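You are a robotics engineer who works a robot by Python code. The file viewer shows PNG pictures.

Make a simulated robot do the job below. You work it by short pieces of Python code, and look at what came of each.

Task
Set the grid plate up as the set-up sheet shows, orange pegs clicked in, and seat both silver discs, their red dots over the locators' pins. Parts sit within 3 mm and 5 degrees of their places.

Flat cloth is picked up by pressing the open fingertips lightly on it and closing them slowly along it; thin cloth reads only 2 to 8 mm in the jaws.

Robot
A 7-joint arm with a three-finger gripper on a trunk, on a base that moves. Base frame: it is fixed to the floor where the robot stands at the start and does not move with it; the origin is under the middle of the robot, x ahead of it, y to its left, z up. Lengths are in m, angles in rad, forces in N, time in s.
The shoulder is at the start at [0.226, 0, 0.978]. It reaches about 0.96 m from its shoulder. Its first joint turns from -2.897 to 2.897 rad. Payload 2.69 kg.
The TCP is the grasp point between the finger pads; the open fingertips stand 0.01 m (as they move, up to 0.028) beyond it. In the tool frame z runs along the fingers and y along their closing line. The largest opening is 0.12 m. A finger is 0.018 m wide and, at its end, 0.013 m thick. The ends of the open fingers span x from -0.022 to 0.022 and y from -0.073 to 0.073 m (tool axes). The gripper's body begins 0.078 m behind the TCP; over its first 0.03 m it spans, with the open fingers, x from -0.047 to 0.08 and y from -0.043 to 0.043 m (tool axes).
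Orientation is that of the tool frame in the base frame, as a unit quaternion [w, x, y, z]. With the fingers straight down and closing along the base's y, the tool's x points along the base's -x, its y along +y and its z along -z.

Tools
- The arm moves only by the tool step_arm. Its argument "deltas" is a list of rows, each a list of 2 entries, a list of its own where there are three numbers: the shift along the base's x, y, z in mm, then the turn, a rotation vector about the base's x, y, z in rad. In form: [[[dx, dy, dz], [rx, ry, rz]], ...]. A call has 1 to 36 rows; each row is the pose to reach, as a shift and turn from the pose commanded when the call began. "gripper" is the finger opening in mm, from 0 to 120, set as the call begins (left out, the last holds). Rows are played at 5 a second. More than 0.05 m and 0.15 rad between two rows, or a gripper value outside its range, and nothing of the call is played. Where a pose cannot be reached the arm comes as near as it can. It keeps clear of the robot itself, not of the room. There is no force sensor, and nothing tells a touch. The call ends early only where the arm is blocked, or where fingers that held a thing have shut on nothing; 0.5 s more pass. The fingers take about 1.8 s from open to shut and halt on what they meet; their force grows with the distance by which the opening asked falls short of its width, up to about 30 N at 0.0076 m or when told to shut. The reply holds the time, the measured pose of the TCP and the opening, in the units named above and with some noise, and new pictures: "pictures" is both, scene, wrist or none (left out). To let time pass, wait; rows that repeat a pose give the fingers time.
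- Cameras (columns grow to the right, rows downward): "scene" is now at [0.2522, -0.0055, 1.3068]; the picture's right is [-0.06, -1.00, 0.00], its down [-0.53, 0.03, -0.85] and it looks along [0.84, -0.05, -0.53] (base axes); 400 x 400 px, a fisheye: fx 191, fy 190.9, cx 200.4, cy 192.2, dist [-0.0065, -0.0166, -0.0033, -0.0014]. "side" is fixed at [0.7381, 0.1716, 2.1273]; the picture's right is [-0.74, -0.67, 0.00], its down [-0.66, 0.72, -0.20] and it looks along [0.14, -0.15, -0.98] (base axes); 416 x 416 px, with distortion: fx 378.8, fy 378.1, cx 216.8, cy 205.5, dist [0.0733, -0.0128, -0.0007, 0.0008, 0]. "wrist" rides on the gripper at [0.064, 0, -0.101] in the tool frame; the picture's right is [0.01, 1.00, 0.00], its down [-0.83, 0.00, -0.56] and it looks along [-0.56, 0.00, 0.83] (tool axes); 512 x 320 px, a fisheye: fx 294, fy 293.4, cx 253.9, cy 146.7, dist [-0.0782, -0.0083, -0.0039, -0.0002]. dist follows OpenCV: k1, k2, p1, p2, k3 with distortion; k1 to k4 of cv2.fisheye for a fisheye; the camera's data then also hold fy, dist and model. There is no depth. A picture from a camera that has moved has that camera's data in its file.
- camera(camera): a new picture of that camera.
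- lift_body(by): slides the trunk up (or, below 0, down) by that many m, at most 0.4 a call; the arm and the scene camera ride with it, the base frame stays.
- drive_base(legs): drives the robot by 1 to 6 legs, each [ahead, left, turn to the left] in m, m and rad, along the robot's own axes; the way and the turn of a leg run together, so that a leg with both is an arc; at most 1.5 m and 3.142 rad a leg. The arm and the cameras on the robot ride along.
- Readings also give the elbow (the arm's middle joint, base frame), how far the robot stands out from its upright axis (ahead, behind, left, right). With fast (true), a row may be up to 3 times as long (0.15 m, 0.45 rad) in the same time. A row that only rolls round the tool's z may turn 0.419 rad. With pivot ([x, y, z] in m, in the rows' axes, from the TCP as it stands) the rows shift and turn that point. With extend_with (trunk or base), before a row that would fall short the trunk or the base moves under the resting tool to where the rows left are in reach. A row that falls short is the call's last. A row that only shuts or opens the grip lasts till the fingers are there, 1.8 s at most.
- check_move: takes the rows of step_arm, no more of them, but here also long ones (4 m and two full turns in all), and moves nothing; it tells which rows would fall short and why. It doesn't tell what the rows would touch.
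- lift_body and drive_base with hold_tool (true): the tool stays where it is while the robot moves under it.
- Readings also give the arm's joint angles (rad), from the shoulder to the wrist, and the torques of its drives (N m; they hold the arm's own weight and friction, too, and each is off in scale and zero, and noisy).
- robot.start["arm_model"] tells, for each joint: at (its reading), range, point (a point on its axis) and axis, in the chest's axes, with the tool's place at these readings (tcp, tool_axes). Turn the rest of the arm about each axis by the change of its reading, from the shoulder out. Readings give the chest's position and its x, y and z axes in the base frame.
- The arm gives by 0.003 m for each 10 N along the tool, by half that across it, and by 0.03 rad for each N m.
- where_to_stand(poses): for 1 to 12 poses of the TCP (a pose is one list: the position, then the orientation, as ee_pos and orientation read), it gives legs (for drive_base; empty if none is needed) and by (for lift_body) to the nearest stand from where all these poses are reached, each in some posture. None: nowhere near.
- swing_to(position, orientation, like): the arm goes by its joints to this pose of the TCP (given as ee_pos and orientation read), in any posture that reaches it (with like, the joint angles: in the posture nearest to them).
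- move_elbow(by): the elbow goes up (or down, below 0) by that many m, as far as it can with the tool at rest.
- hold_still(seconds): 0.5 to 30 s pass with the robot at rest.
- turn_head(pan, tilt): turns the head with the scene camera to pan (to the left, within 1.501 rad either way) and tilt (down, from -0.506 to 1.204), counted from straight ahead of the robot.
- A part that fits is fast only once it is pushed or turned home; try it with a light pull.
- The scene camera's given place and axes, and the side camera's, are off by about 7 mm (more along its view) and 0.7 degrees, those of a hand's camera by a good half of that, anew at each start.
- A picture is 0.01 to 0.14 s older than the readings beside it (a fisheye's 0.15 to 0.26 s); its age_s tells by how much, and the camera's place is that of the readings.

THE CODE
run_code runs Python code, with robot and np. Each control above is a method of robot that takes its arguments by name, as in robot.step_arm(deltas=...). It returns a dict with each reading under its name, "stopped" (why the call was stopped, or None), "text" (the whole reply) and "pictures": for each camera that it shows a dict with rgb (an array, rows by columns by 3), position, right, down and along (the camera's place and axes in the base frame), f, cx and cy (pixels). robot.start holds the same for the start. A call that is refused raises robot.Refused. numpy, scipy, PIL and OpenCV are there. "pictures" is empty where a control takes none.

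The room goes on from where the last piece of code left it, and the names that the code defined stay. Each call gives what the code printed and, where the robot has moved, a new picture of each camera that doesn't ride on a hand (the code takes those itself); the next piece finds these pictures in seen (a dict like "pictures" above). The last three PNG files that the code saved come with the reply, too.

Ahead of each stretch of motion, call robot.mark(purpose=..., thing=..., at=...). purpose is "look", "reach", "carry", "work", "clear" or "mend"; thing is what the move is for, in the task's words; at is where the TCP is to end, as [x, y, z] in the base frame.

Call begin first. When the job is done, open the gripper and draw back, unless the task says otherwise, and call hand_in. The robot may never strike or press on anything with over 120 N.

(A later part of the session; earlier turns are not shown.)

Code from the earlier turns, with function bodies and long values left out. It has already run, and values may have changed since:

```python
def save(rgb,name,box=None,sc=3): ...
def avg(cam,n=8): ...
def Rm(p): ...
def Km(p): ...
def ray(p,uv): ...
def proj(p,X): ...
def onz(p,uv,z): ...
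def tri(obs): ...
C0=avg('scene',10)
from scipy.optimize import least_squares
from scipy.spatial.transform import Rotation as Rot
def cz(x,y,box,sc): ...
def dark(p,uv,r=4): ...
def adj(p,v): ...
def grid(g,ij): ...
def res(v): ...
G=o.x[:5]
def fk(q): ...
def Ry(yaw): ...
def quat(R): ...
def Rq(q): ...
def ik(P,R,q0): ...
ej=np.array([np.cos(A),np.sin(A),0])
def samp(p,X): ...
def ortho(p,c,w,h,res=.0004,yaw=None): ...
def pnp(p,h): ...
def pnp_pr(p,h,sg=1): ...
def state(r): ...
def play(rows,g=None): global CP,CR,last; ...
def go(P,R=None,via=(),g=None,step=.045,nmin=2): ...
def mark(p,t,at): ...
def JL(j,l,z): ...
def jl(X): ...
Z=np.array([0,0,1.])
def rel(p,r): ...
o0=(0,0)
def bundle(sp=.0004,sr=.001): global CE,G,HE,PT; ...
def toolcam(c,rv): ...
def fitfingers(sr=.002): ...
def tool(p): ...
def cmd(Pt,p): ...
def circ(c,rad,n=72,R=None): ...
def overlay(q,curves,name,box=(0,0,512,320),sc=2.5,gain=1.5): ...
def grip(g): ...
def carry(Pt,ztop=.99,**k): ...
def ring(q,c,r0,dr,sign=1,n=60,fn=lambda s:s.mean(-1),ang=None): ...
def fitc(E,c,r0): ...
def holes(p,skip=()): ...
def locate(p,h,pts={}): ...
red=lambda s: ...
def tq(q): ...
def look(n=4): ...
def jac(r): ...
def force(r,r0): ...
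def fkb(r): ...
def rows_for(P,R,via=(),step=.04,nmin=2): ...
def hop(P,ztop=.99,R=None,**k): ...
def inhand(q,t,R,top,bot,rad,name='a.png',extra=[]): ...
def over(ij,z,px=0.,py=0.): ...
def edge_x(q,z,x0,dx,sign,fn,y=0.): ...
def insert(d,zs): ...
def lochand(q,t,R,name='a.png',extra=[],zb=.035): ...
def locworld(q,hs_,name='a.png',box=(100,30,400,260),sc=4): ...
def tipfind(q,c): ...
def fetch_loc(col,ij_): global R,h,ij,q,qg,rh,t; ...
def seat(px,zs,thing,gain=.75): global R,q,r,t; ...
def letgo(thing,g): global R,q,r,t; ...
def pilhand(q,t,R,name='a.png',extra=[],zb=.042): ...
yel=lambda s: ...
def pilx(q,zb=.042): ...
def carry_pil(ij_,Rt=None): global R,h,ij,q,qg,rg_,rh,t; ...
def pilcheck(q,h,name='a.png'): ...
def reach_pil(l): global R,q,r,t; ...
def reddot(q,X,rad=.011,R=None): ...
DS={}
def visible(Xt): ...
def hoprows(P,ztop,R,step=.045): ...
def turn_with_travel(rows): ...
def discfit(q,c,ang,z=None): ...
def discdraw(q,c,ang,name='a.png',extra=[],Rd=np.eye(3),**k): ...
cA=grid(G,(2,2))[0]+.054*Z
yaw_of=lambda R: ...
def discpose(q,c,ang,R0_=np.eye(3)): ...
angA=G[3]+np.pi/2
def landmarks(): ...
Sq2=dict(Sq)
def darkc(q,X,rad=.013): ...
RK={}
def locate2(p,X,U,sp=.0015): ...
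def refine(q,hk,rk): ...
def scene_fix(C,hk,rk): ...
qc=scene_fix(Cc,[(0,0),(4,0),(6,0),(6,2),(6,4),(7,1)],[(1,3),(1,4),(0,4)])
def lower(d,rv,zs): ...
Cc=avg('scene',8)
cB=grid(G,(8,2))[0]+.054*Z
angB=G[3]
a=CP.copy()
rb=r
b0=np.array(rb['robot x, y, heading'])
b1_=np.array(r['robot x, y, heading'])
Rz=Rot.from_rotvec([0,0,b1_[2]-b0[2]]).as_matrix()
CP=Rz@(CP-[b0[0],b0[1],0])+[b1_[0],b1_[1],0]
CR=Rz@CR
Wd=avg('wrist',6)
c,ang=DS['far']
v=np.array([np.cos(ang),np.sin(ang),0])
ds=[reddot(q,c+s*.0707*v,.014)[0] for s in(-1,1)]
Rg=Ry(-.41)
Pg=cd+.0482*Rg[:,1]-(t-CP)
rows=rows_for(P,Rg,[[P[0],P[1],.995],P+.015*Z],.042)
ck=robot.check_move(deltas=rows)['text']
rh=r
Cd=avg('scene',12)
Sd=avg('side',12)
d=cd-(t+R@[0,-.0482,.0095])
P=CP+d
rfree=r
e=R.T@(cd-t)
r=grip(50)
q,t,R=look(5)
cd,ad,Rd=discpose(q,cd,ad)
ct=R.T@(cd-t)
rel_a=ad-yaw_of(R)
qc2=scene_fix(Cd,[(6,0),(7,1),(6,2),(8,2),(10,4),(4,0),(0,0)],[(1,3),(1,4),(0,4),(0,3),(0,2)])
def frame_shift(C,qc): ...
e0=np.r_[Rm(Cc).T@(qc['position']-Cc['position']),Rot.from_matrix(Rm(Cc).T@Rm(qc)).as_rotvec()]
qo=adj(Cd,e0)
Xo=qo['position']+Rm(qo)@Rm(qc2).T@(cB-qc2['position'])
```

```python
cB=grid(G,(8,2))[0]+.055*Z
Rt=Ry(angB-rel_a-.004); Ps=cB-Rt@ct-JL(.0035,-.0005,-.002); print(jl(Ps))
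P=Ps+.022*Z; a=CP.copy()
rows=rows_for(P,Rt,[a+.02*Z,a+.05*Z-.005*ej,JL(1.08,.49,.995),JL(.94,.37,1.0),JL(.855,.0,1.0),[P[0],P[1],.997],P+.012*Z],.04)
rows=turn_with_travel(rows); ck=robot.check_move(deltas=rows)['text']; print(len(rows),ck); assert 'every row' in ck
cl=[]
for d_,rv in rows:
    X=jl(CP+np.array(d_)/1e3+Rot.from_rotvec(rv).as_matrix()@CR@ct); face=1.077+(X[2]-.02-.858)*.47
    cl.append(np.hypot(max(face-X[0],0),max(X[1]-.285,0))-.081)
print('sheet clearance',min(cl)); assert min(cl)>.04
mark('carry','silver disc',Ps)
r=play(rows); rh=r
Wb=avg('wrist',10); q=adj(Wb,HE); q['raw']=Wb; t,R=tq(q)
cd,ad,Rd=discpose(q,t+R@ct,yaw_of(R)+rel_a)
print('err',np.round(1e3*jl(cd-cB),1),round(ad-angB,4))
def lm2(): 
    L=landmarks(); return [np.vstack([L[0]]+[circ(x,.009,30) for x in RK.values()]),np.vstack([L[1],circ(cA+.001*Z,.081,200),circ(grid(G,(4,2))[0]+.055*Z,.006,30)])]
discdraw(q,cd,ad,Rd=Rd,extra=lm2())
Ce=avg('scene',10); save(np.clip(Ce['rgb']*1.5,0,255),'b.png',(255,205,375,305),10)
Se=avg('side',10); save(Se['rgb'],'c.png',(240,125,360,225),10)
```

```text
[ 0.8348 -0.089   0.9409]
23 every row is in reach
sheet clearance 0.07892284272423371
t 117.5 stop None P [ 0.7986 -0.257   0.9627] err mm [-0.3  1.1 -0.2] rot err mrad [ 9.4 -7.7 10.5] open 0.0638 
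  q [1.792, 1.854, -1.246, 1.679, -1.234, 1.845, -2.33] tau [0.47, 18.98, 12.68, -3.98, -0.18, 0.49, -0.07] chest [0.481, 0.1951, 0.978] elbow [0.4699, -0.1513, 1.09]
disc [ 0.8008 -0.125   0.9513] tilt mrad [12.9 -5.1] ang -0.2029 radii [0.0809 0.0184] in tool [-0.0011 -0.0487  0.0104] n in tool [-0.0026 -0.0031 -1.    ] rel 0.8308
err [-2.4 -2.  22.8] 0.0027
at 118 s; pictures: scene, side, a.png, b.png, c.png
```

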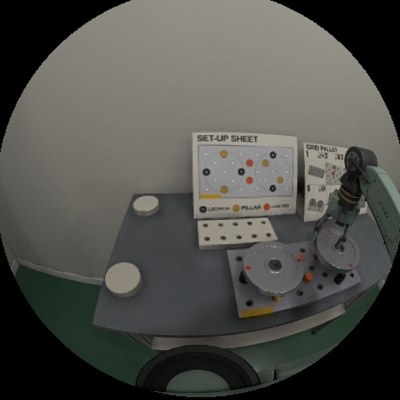

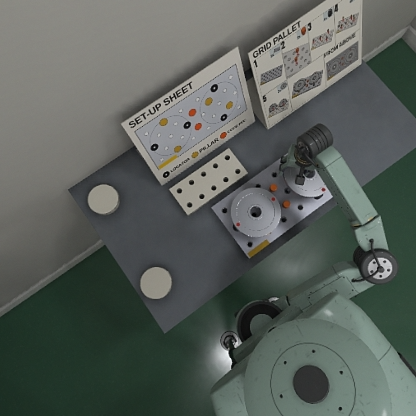

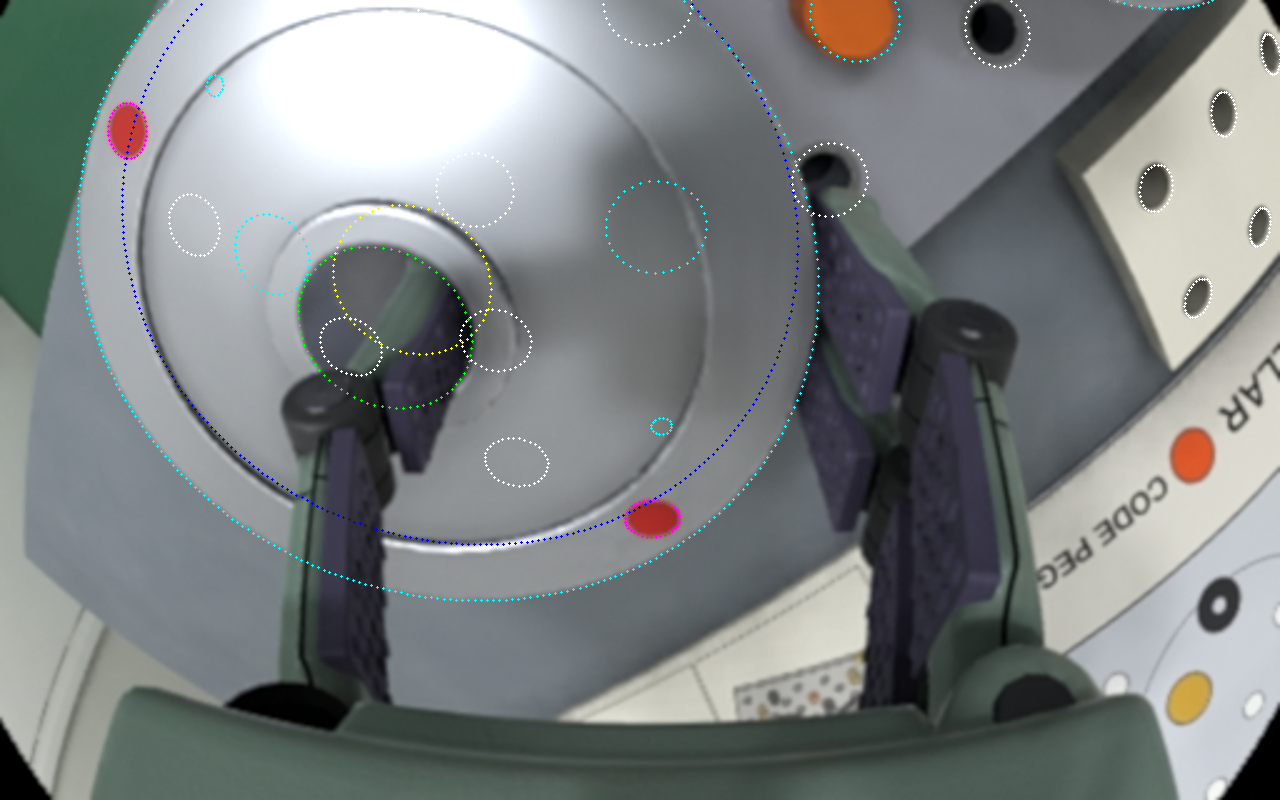

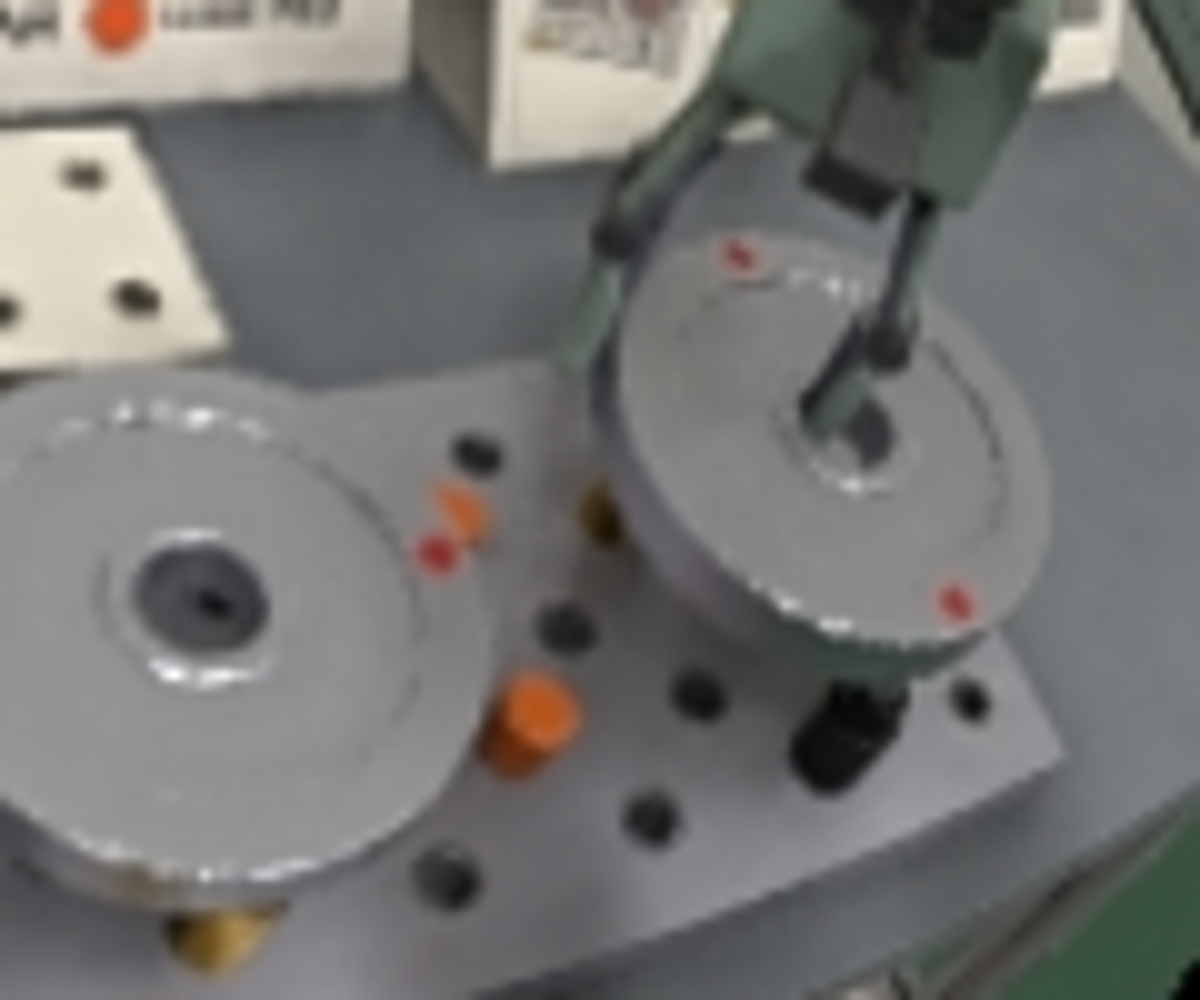

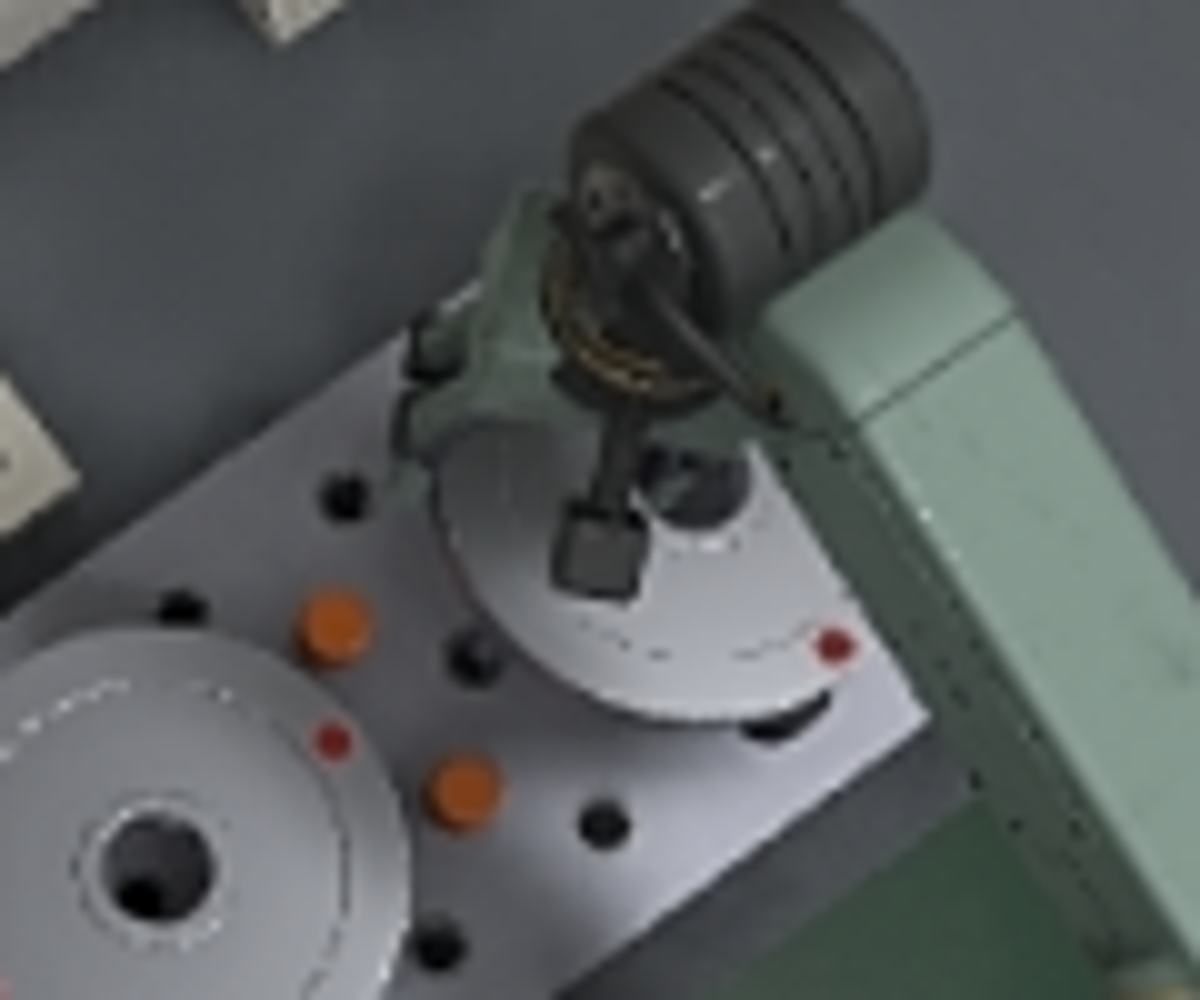

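```python
def locate2(p,X,U,sp=.003):
    o=least_squares(lambda v:np.r_[(proj(adj(p,HE+v),X)-U).ravel()/.3,v[:3]/sp,v[3:]/.002],np.zeros(6),x_scale=.01)
    print('resid',np.round(o.fun[:-6]*.3,1),np.round(o.x*1e3,1)); return adj(p,HE+o.x)
q2=refine(q,[(4,4)],[(0,4),(0,3),(1,4),(1,3)]); q2=refine(q2,[(4,4),(6,4)],[(0,4),(0,3),(1,4),(1,3)]); t,R=tq(q2)
cd,ad,Rd=discpose(q2,t+R@ct,yaw_of(R)+rel_a); print('err',np.round(1e3*jl(cd-cB),1),round(ad-angB,4),'tcp-cmd',np.round(1e3*jl(t-CP),1))
qc3=scene_fix(Ce,[(6,0),(7,1),(6,2),(6,4),(10,0),(4,0),(0,0)],[(1,3),(1,4),(0,4),(0,3),(0,2)]); Sq2['rgb']=Se['rgb']
for k in((8,0),(8,4)):
    x=grid(G,k)[0]; x[2]=cd[2]; d=reddot(qc3,x,.012)[0]; dw=reddot(q2,x)[0]; print(k,'scene',np.round(1e3*jl(d-x),1),'wrist',np.round(1e3*jl(dw-x),1))
    if k==(8,0):
        ds=reddot(Sq2,x)[0]; print(' side',np.round(1e3*jl(ds-x),1),'tri',np.round(1e3*jl(tri([(qc3,proj(qc3,d)[0]),(Sq2,proj(Sq2,ds)[0]),(q2,proj(q2,dw)[0])])[0]-x),1))
print([np.round(1e3*jl(darkc(Sq2,grid(G,k)[0])-grid(G,k)[0]),1)[:2] for k in((0,0),(0,4),(6,4),(6,0))])
```

```text
resid [ 0.  -0.   0.1 -0.1 -0.1 -0.   0.   0.1 -0.1  0.1] [ 1.5  0.4  0.1 -0.3 -0.2  0.3]
resid [ 0.2 -0.  -0.1  0.2  0.1 -0.2 -0.2 -0.   0.  -0.  -0.1  0. ] [ 1.2  0.9 -0.4  0.  -0.4 -0.9]
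disc [ 0.802  -0.1246  0.9522] tilt mrad [12.4 -4.5] ang -0.2023 radii [0.0809 0.0184] in tool [-0.0011 -0.0487  0.0104] n in tool [-0.0024 -0.0031 -1.    ] rel 0.8308
err [-1.1 -1.6 23.6] 0.0033 tcp-cmd [ 2.3 -1.8  0.1]
scene [ -3.5   2.1  -0.6 -13.5   5.   -8. ] [ 0.07  0.03 -0.08  0.01 -0.18 -0.05  0.11 -0.03 -0.04 -0.1   0.07 -0.06
 -0.23  0.11  0.07  0.09  0.03  0.06  0.08  0.01  0.04  0.02 -0.08 -0.09]
(8, 0) scene [-1.7  2.9  0. ] wrist [-1.1 -1.7  0. ]
 side [-0.  -0.4  0. ] tri [-0.6 -1.  -1.4]
(8, 4) scene [-2.3  2.3  0. ] wrist [-1.  -1.4  0. ]
[array([ 0.1, -0.4]), array([-0.5, -0.3]), array([-0.1,  0.2]), array([0.2, 0.2])]
at 118 s; pictures: none, as the robot has not moved
```

```python
d=JL(.0008,.0013,0)
mark('carry','silver disc',CP+d-.023*Z)
r=lower(d,[-.009,.004,-.003],[-4.5,-9,-13,-16.5,-20,-23,-24])
print(force(r,rh))
Wb=avg('wrist',8); q=adj(Wb,HE); q['raw']=Wb
q2=refine(q,[],[(0,4),(0,3),(1,4)]); t,R=tq(q2)
cd,ad,Rd=discpose(q2,t+R@ct,yaw_of(R)+rel_a); print('err',np.round(1e3*jl(cd-cB),1),round(ad-angB,4))
discdraw(q2,cd,ad,Rd=Rd,extra=lm2())
Ce=avg('scene',8); save(np.clip(Ce['rgb']*1.5,0,255),'b.png',(235,205,375,315),9)
```

```text
t 119.1 stop None P [ 0.7998 -0.2553  0.9414] err mm [-0.2  1.7  2.5] rot err mrad [ 1.1 -1.7  8. ] open 0.0638 
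  q [1.798, 1.831, -1.274, 1.723, -1.269, 1.817, -2.311] tau [-0.41, 16.85, 10.73, -3.36, -0.39, 0.12, -0.07] chest [0.4809, 0.1953, 0.9781] elbow [0.4665, -0.1522, 1.0815]
[-2.2  0.6  6.5]
resid [ 0.1  0.  -0.   0.1 -0.1 -0.1] [ 1.4  0.1  2.1  0.1 -0.2  0.1]
disc [ 0.8031 -0.1234  0.9293] tilt mrad [-4.9  2. ] ang -0.2032 radii [0.0809 0.0184] in tool [-0.0012 -0.0487  0.0104] n in tool [-7.0e-04 -3.4e-03 -1.0e+00] rel 0.8306
err [-0.1 -0.4  0.7] 0.0024
at 119 s; pictures: scene, side, a.png, b.png
```

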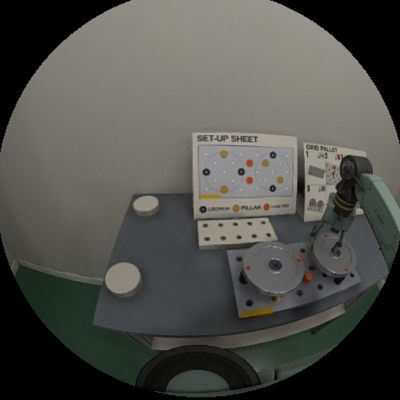

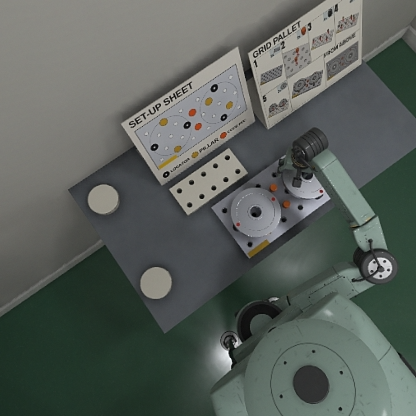

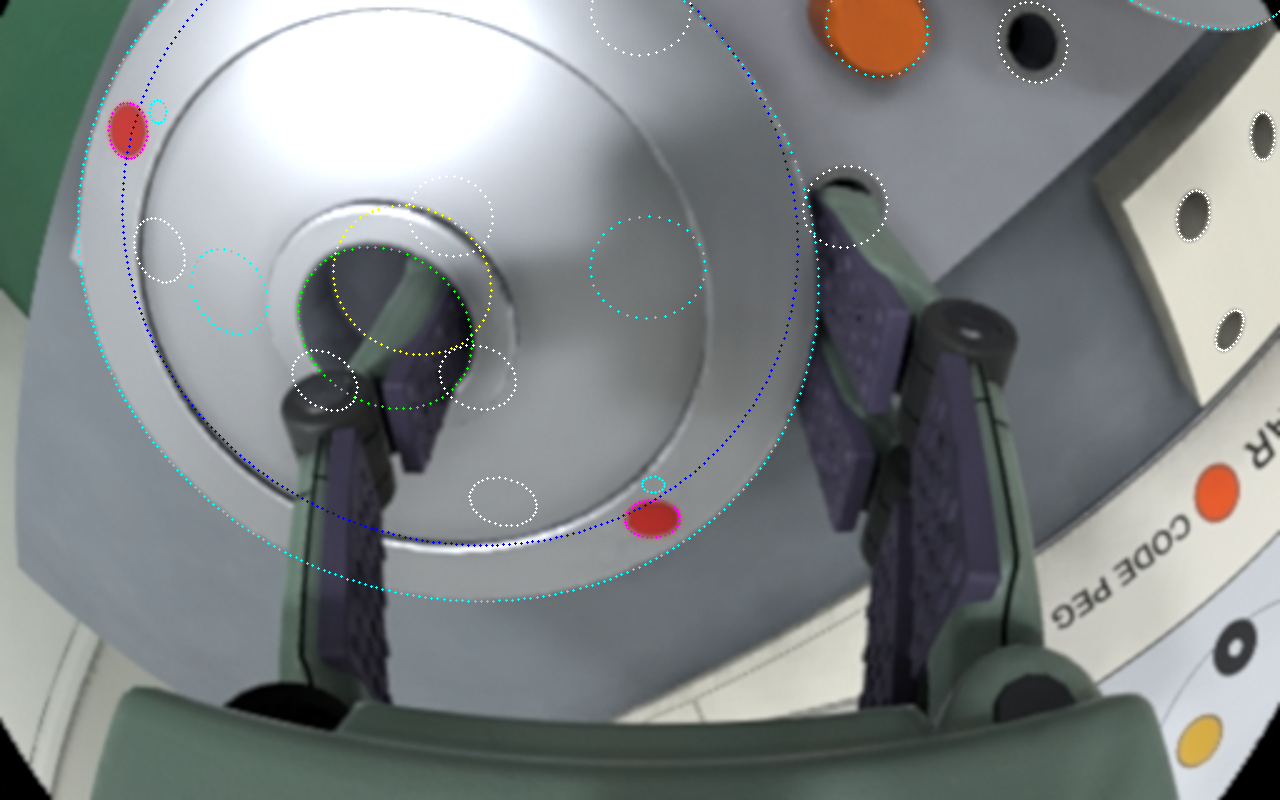

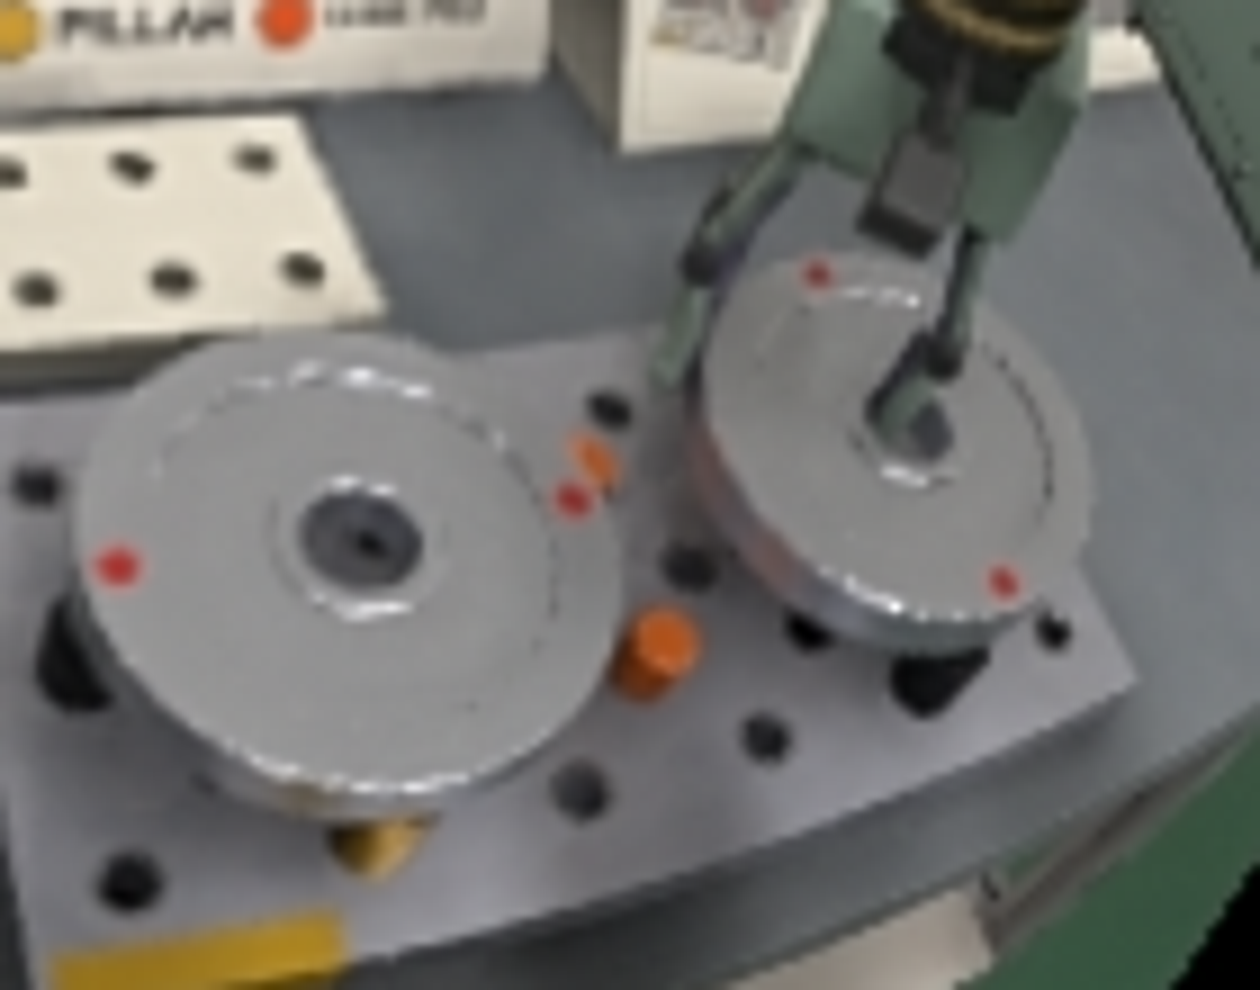

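```python
P=JL(.68,-.11,1.05); a=CP.copy()
mark('clear','silver disc',P)
r=grip(80)
Wb=avg('wrist',8); q=adj(Wb,HE); q['raw']=Wb
q2=refine(q,[(4,4)],[(0,4),(0,3),(1,4)]); cd,ad,Rd=discpose(q2,cB,angB); print('err',np.round(1e3*jl(cd-cB),1),round(ad-angB,4))
rows=rows_for(P,CR,[a+.03*Z,a+.07*Z,a+.11*Z-.03*ej],.045); ck=robot.check_move(deltas=rows)['text']; print(ck); assert 'every row' in ck
r=play(rows)
Cf=avg('scene',12); Sf=avg('side',12); Sq2['rgb']=Sf['rgb']; Wf=avg('wrist',6)
qc4=scene_fix(Cf,[(6,0),(6,2),(6,4),(4,0),(0,0)],[(1,3),(1,4),(0,4),(0,3),(0,2),(0,0)])
for k in((0,2),(4,2),(8,0),(8,4)):
    x=grid(G,k)[0]+.055*Z; d=reddot(qc4,x,.009)[0]; ds=reddot(Sq2,x)[0]
    print(k,'side',np.round(1e3*jl(ds-x),1),'tri',np.round(1e3*jl(tri([(qc4,proj(qc4,d)[0]),(Sq2,proj(Sq2,ds)[0])])[0]-x),1))
save(Sf['rgb'],'a.png',(115,30,365,270),5); save(np.clip(Wf['rgb']*1.3,0,255),'b.png',None,2.5); save(np.clip(Cf['rgb']*1.4,0,255),'c.png',(185,125,385,325),6)
```

```text
t 119.9 stop None P [ 0.7994 -0.2557  0.9413] err mm [-0.6  1.3  2.4] rot err mrad [ 1.1 -1.7  8. ] open 0.0796 
  q [1.798, 1.829, -1.274, 1.724, -1.271, 1.815, -2.311] tau [0.4, 16.47, 9.67, -2.92, 0.01, 0.23, 0.0] chest [0.4807, 0.1954, 0.9781] elbow [0.4663, -0.1522, 1.0783]
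resid [ 0.  -0.  -0.  -0.1 -0.1  0.1  0.   0. ] [ 1.8  1.3  1.9 -0.2 -0.2  0.4]
disc [ 0.8033 -0.1235  0.9299] tilt mrad [-2.5  2.6] ang -0.2031 radii [0.0809 0.0183] in tool [-0.001  -0.0491  0.0096] n in tool [-0.0016 -0.0044 -1.    ] rel 0.8301
err [ 0.2 -0.5  1.3] 0.0025
would fall short: row 5, 6, 7, 8 (row 5: the arm would meet the robot's body; short by 0.007 m and 0.0 rad; another posture of the arm reaches the last pose; with extend_with the robot looks for a place from which the rows are in reach)
Traceback (most recent call last):
  File "code60", line 7, in <module>
    rows=rows_for(P,CR,[a+.03*Z,a+.07*Z,a+.11*Z-.03*ej],.045); ck=robot.check_move(deltas=rows)['text']; print(ck); assert 'every row' in ck
                                                                                                                           ^^^^^^^^^^^^^^^^^
AssertionError
at 120 s; pictures: scene, side
```

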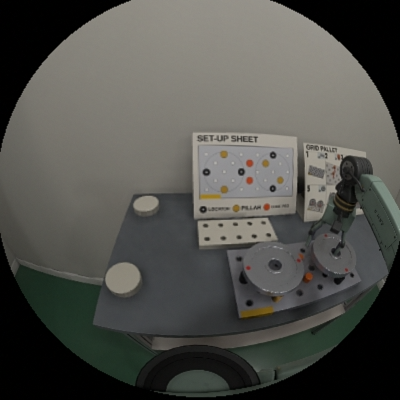

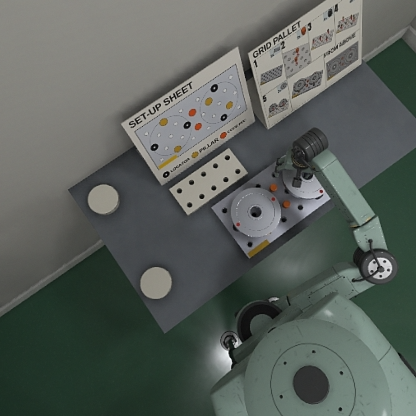

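```python
a=CP.copy(); P=np.array([a[0],a[1],1.10])
rows=rows_for(P,CR,[],.04); ck=robot.check_move(deltas=rows)['text']; print(ck); assert 'every row' in ck
mark('clear','silver disc',P)
r=play(rows)
Cf=avg('scene',12); Sf=avg('side',12); Sq2['rgb']=Sf['rgb']; Wf=avg('wrist',6)
qc4=scene_fix(Cf,[(6,0),(6,2),(6,4),(4,0),(0,0)],[(1,3),(1,4),(0,4),(0,3),(0,2),(0,0)])
for k in((0,2),(4,2),(8,0),(8,4)):
    x=grid(G,k)[0]+.055*Z; d=reddot(qc4,x,.009)[0]; ds=reddot(Sq2,x)[0]
    print(k,'side',np.round(1e3*jl(ds-x),1),'scene',np.round(1e3*jl(d-x),1),'tri',np.round(1e3*jl(tri([(qc4,proj(qc4,d)[0]),(Sq2,proj(Sq2,ds)[0])])[0]-x),1))
save(Sf['rgb'],'a.png',(115,30,365,270),5); save(np.clip(Wf['rgb']*1.3,0,255),'b.png',None,2.5); save(np.clip(Cf['rgb']*1.4,0,255),'c.png',(185,125,385,325),6)
```

```text
would fall short: row 4, 5, 6, 7 (row 4: the arm would meet the robot's body; short by 0.012 m and 0.0 rad; another posture of the arm reaches the last pose; with extend_with the robot looks for a place from which the rows are in reach)
Traceback (most recent call last):
  File "code61", line 3, in <module>
    rows=rows_for(P,CR,[],.04); ck=robot.check_move(deltas=rows)['text']; print(ck); assert 'every row' in ck
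                                                                                            ^^^^^^^^^^^^^^^^^
AssertionError
at 120 s; pictures: scene, side
```

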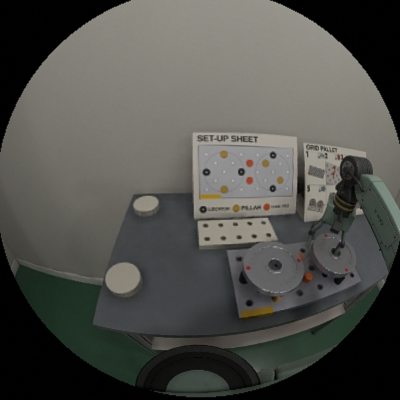

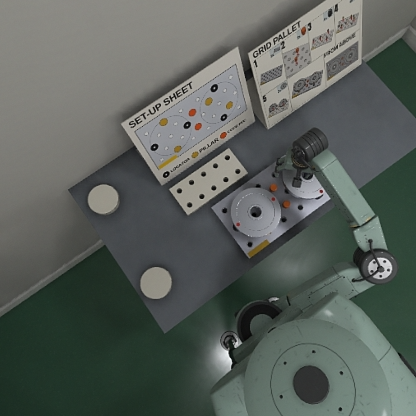

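```python
a=CP.copy(); ok=False
for P in (JL(.94,-.06,1.06),JL(.94,0,1.06),JL(.92,.1,1.06),JL(.9,.2,1.05)):
    rows=rows_for(P,CR,[a+.025*Z,a+.06*Z],.04); ck=robot.check_move(deltas=rows)['text']; print(jl(P),ck)
    if 'every row' in ck: ok=True; break
assert ok
print(np.round([x[0] for x in rows]))
mark('clear','silver disc',P)
r=play(rows)
Cf=avg('scene',12); Sf=avg('side',12); Sq2['rgb']=Sf['rgb']; Wf=avg('wrist',6)
qc4=scene_fix(Cf,[(6,0),(6,2),(6,4),(4,0),(0,0)],[(1,3),(1,4),(0,4),(0,3),(0,2),(0,0)])
for k in((0,2),(4,2),(8,0),(8,4)):
    x=grid(G,k)[0]+.055*Z; d=reddot(qc4,x,.009)[0]; ds=reddot(Sq2,x)[0]
    print(k,'side',np.round(1e3*jl(ds-x),1),'scene',np.round(1e3*jl(d-x),1),'tri',np.round(1e3*jl(tri([(qc4,proj(qc4,d)[0]),(Sq2,proj(Sq2,ds)[0])])[0]-x),1))
save(Sf['rgb'],'a.png',(115,30,365,270),5); save(np.clip(Cf['rgb']*1.4,0,255),'c.png',(185,125,385,325),6)
```

```text
[ 0.94 -0.06  1.06] every row is in reach
[[  0.   0.  15.]
 [  2.   0.  48.]
 [ 26.   1.  70.]
 [ 54.   3.  89.]
 [ 82.   4. 106.]
 [ 99.   5. 116.]
 [107.   6. 120.]
 [108.   6. 121.]]
t 122.0 stop None P [ 0.9079 -0.2492  1.0609] err mm [0.1 2.  0.9] rot err mrad [2.1 0.  8. ] open 0.0796 
  q [1.407, 1.995, -1.232, 1.253, -1.248, 2.004, -2.323] tau [0.6, 17.86, 8.38, -2.15, -0.04, 0.02, 0.03] chest [0.4808, 0.1954, 0.9775] elbow [0.5978, -0.1492, 1.1359]
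scene [ -3.2   0.7  -1.  -14.5   4.8  -6.5] [ 0.05  0.01 -0.25 -0.06  0.06 -0.08  0.06 -0.08 -0.17  0.13  0.06  0.08
 -0.03  0.05  0.05  0.02  0.02  0.02 -0.06 -0.05  0.06 -0.02]
(0, 2) side [ 0.6 -1.1  0. ] scene [ 0.5 -0.4  0. ] tri [ 0.8 -0.9 -0.6]
(4, 2) side [ 0.2 -1.1  0. ] scene [ 1.2 -2.   0. ] tri [-0.  -0.6  2. ]
(8, 0) side [ -2.5 -10.5   0. ] scene [0.4 0.8 0. ] tri [  1.3 -11.4  -8.6]
(8, 4) side [0.6 0.2 0. ] scene [0.3 0.9 0. ] tri [ 0.8  0.1 -0.6]
at 122 s; pictures: scene, side, a.png, c.png
```

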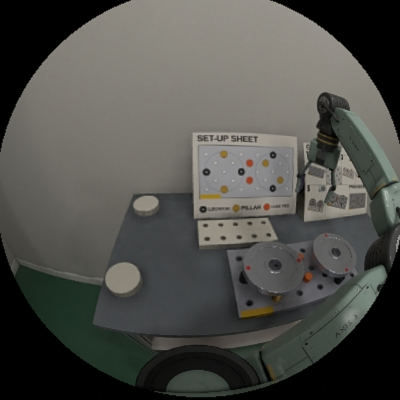

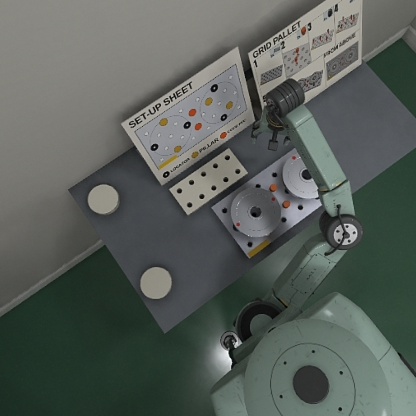

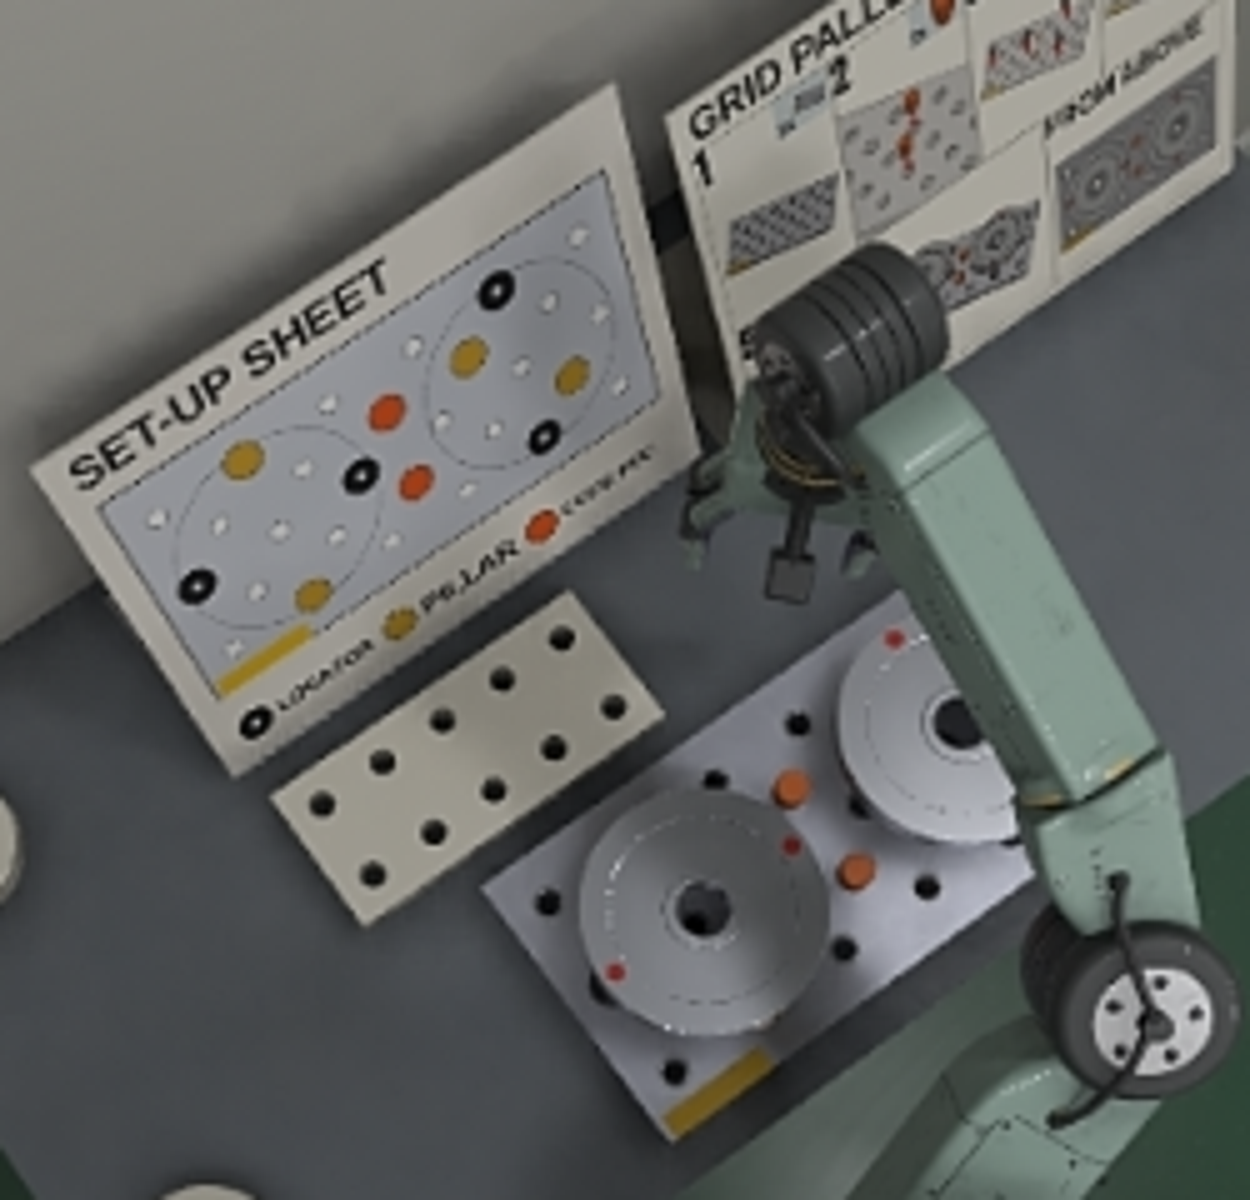

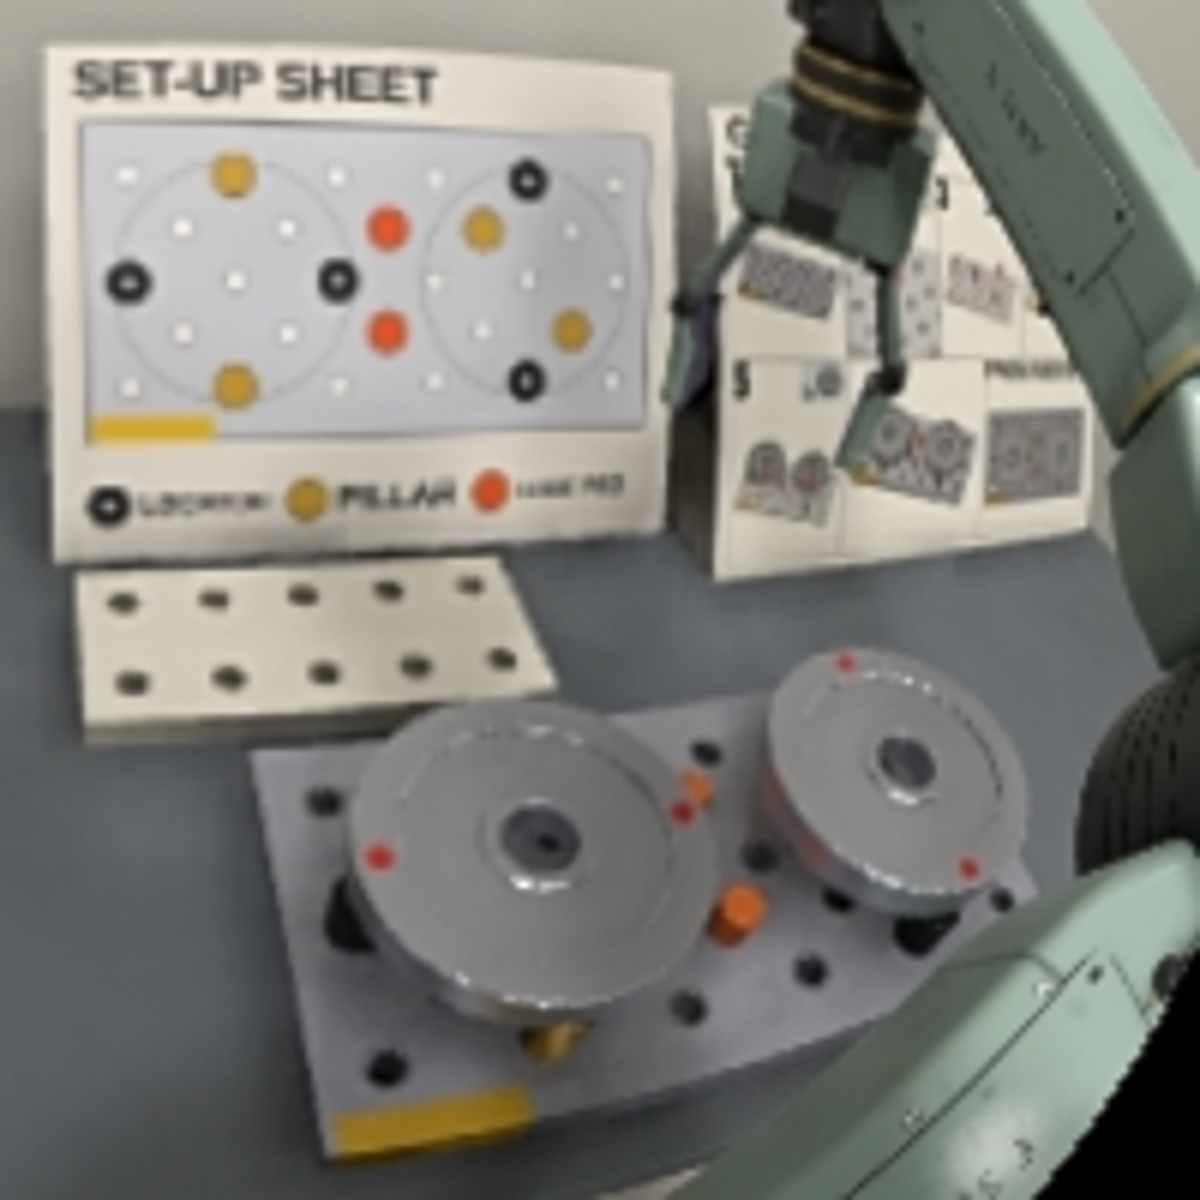

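Request:
hand_in()

```text
Handed in.
```

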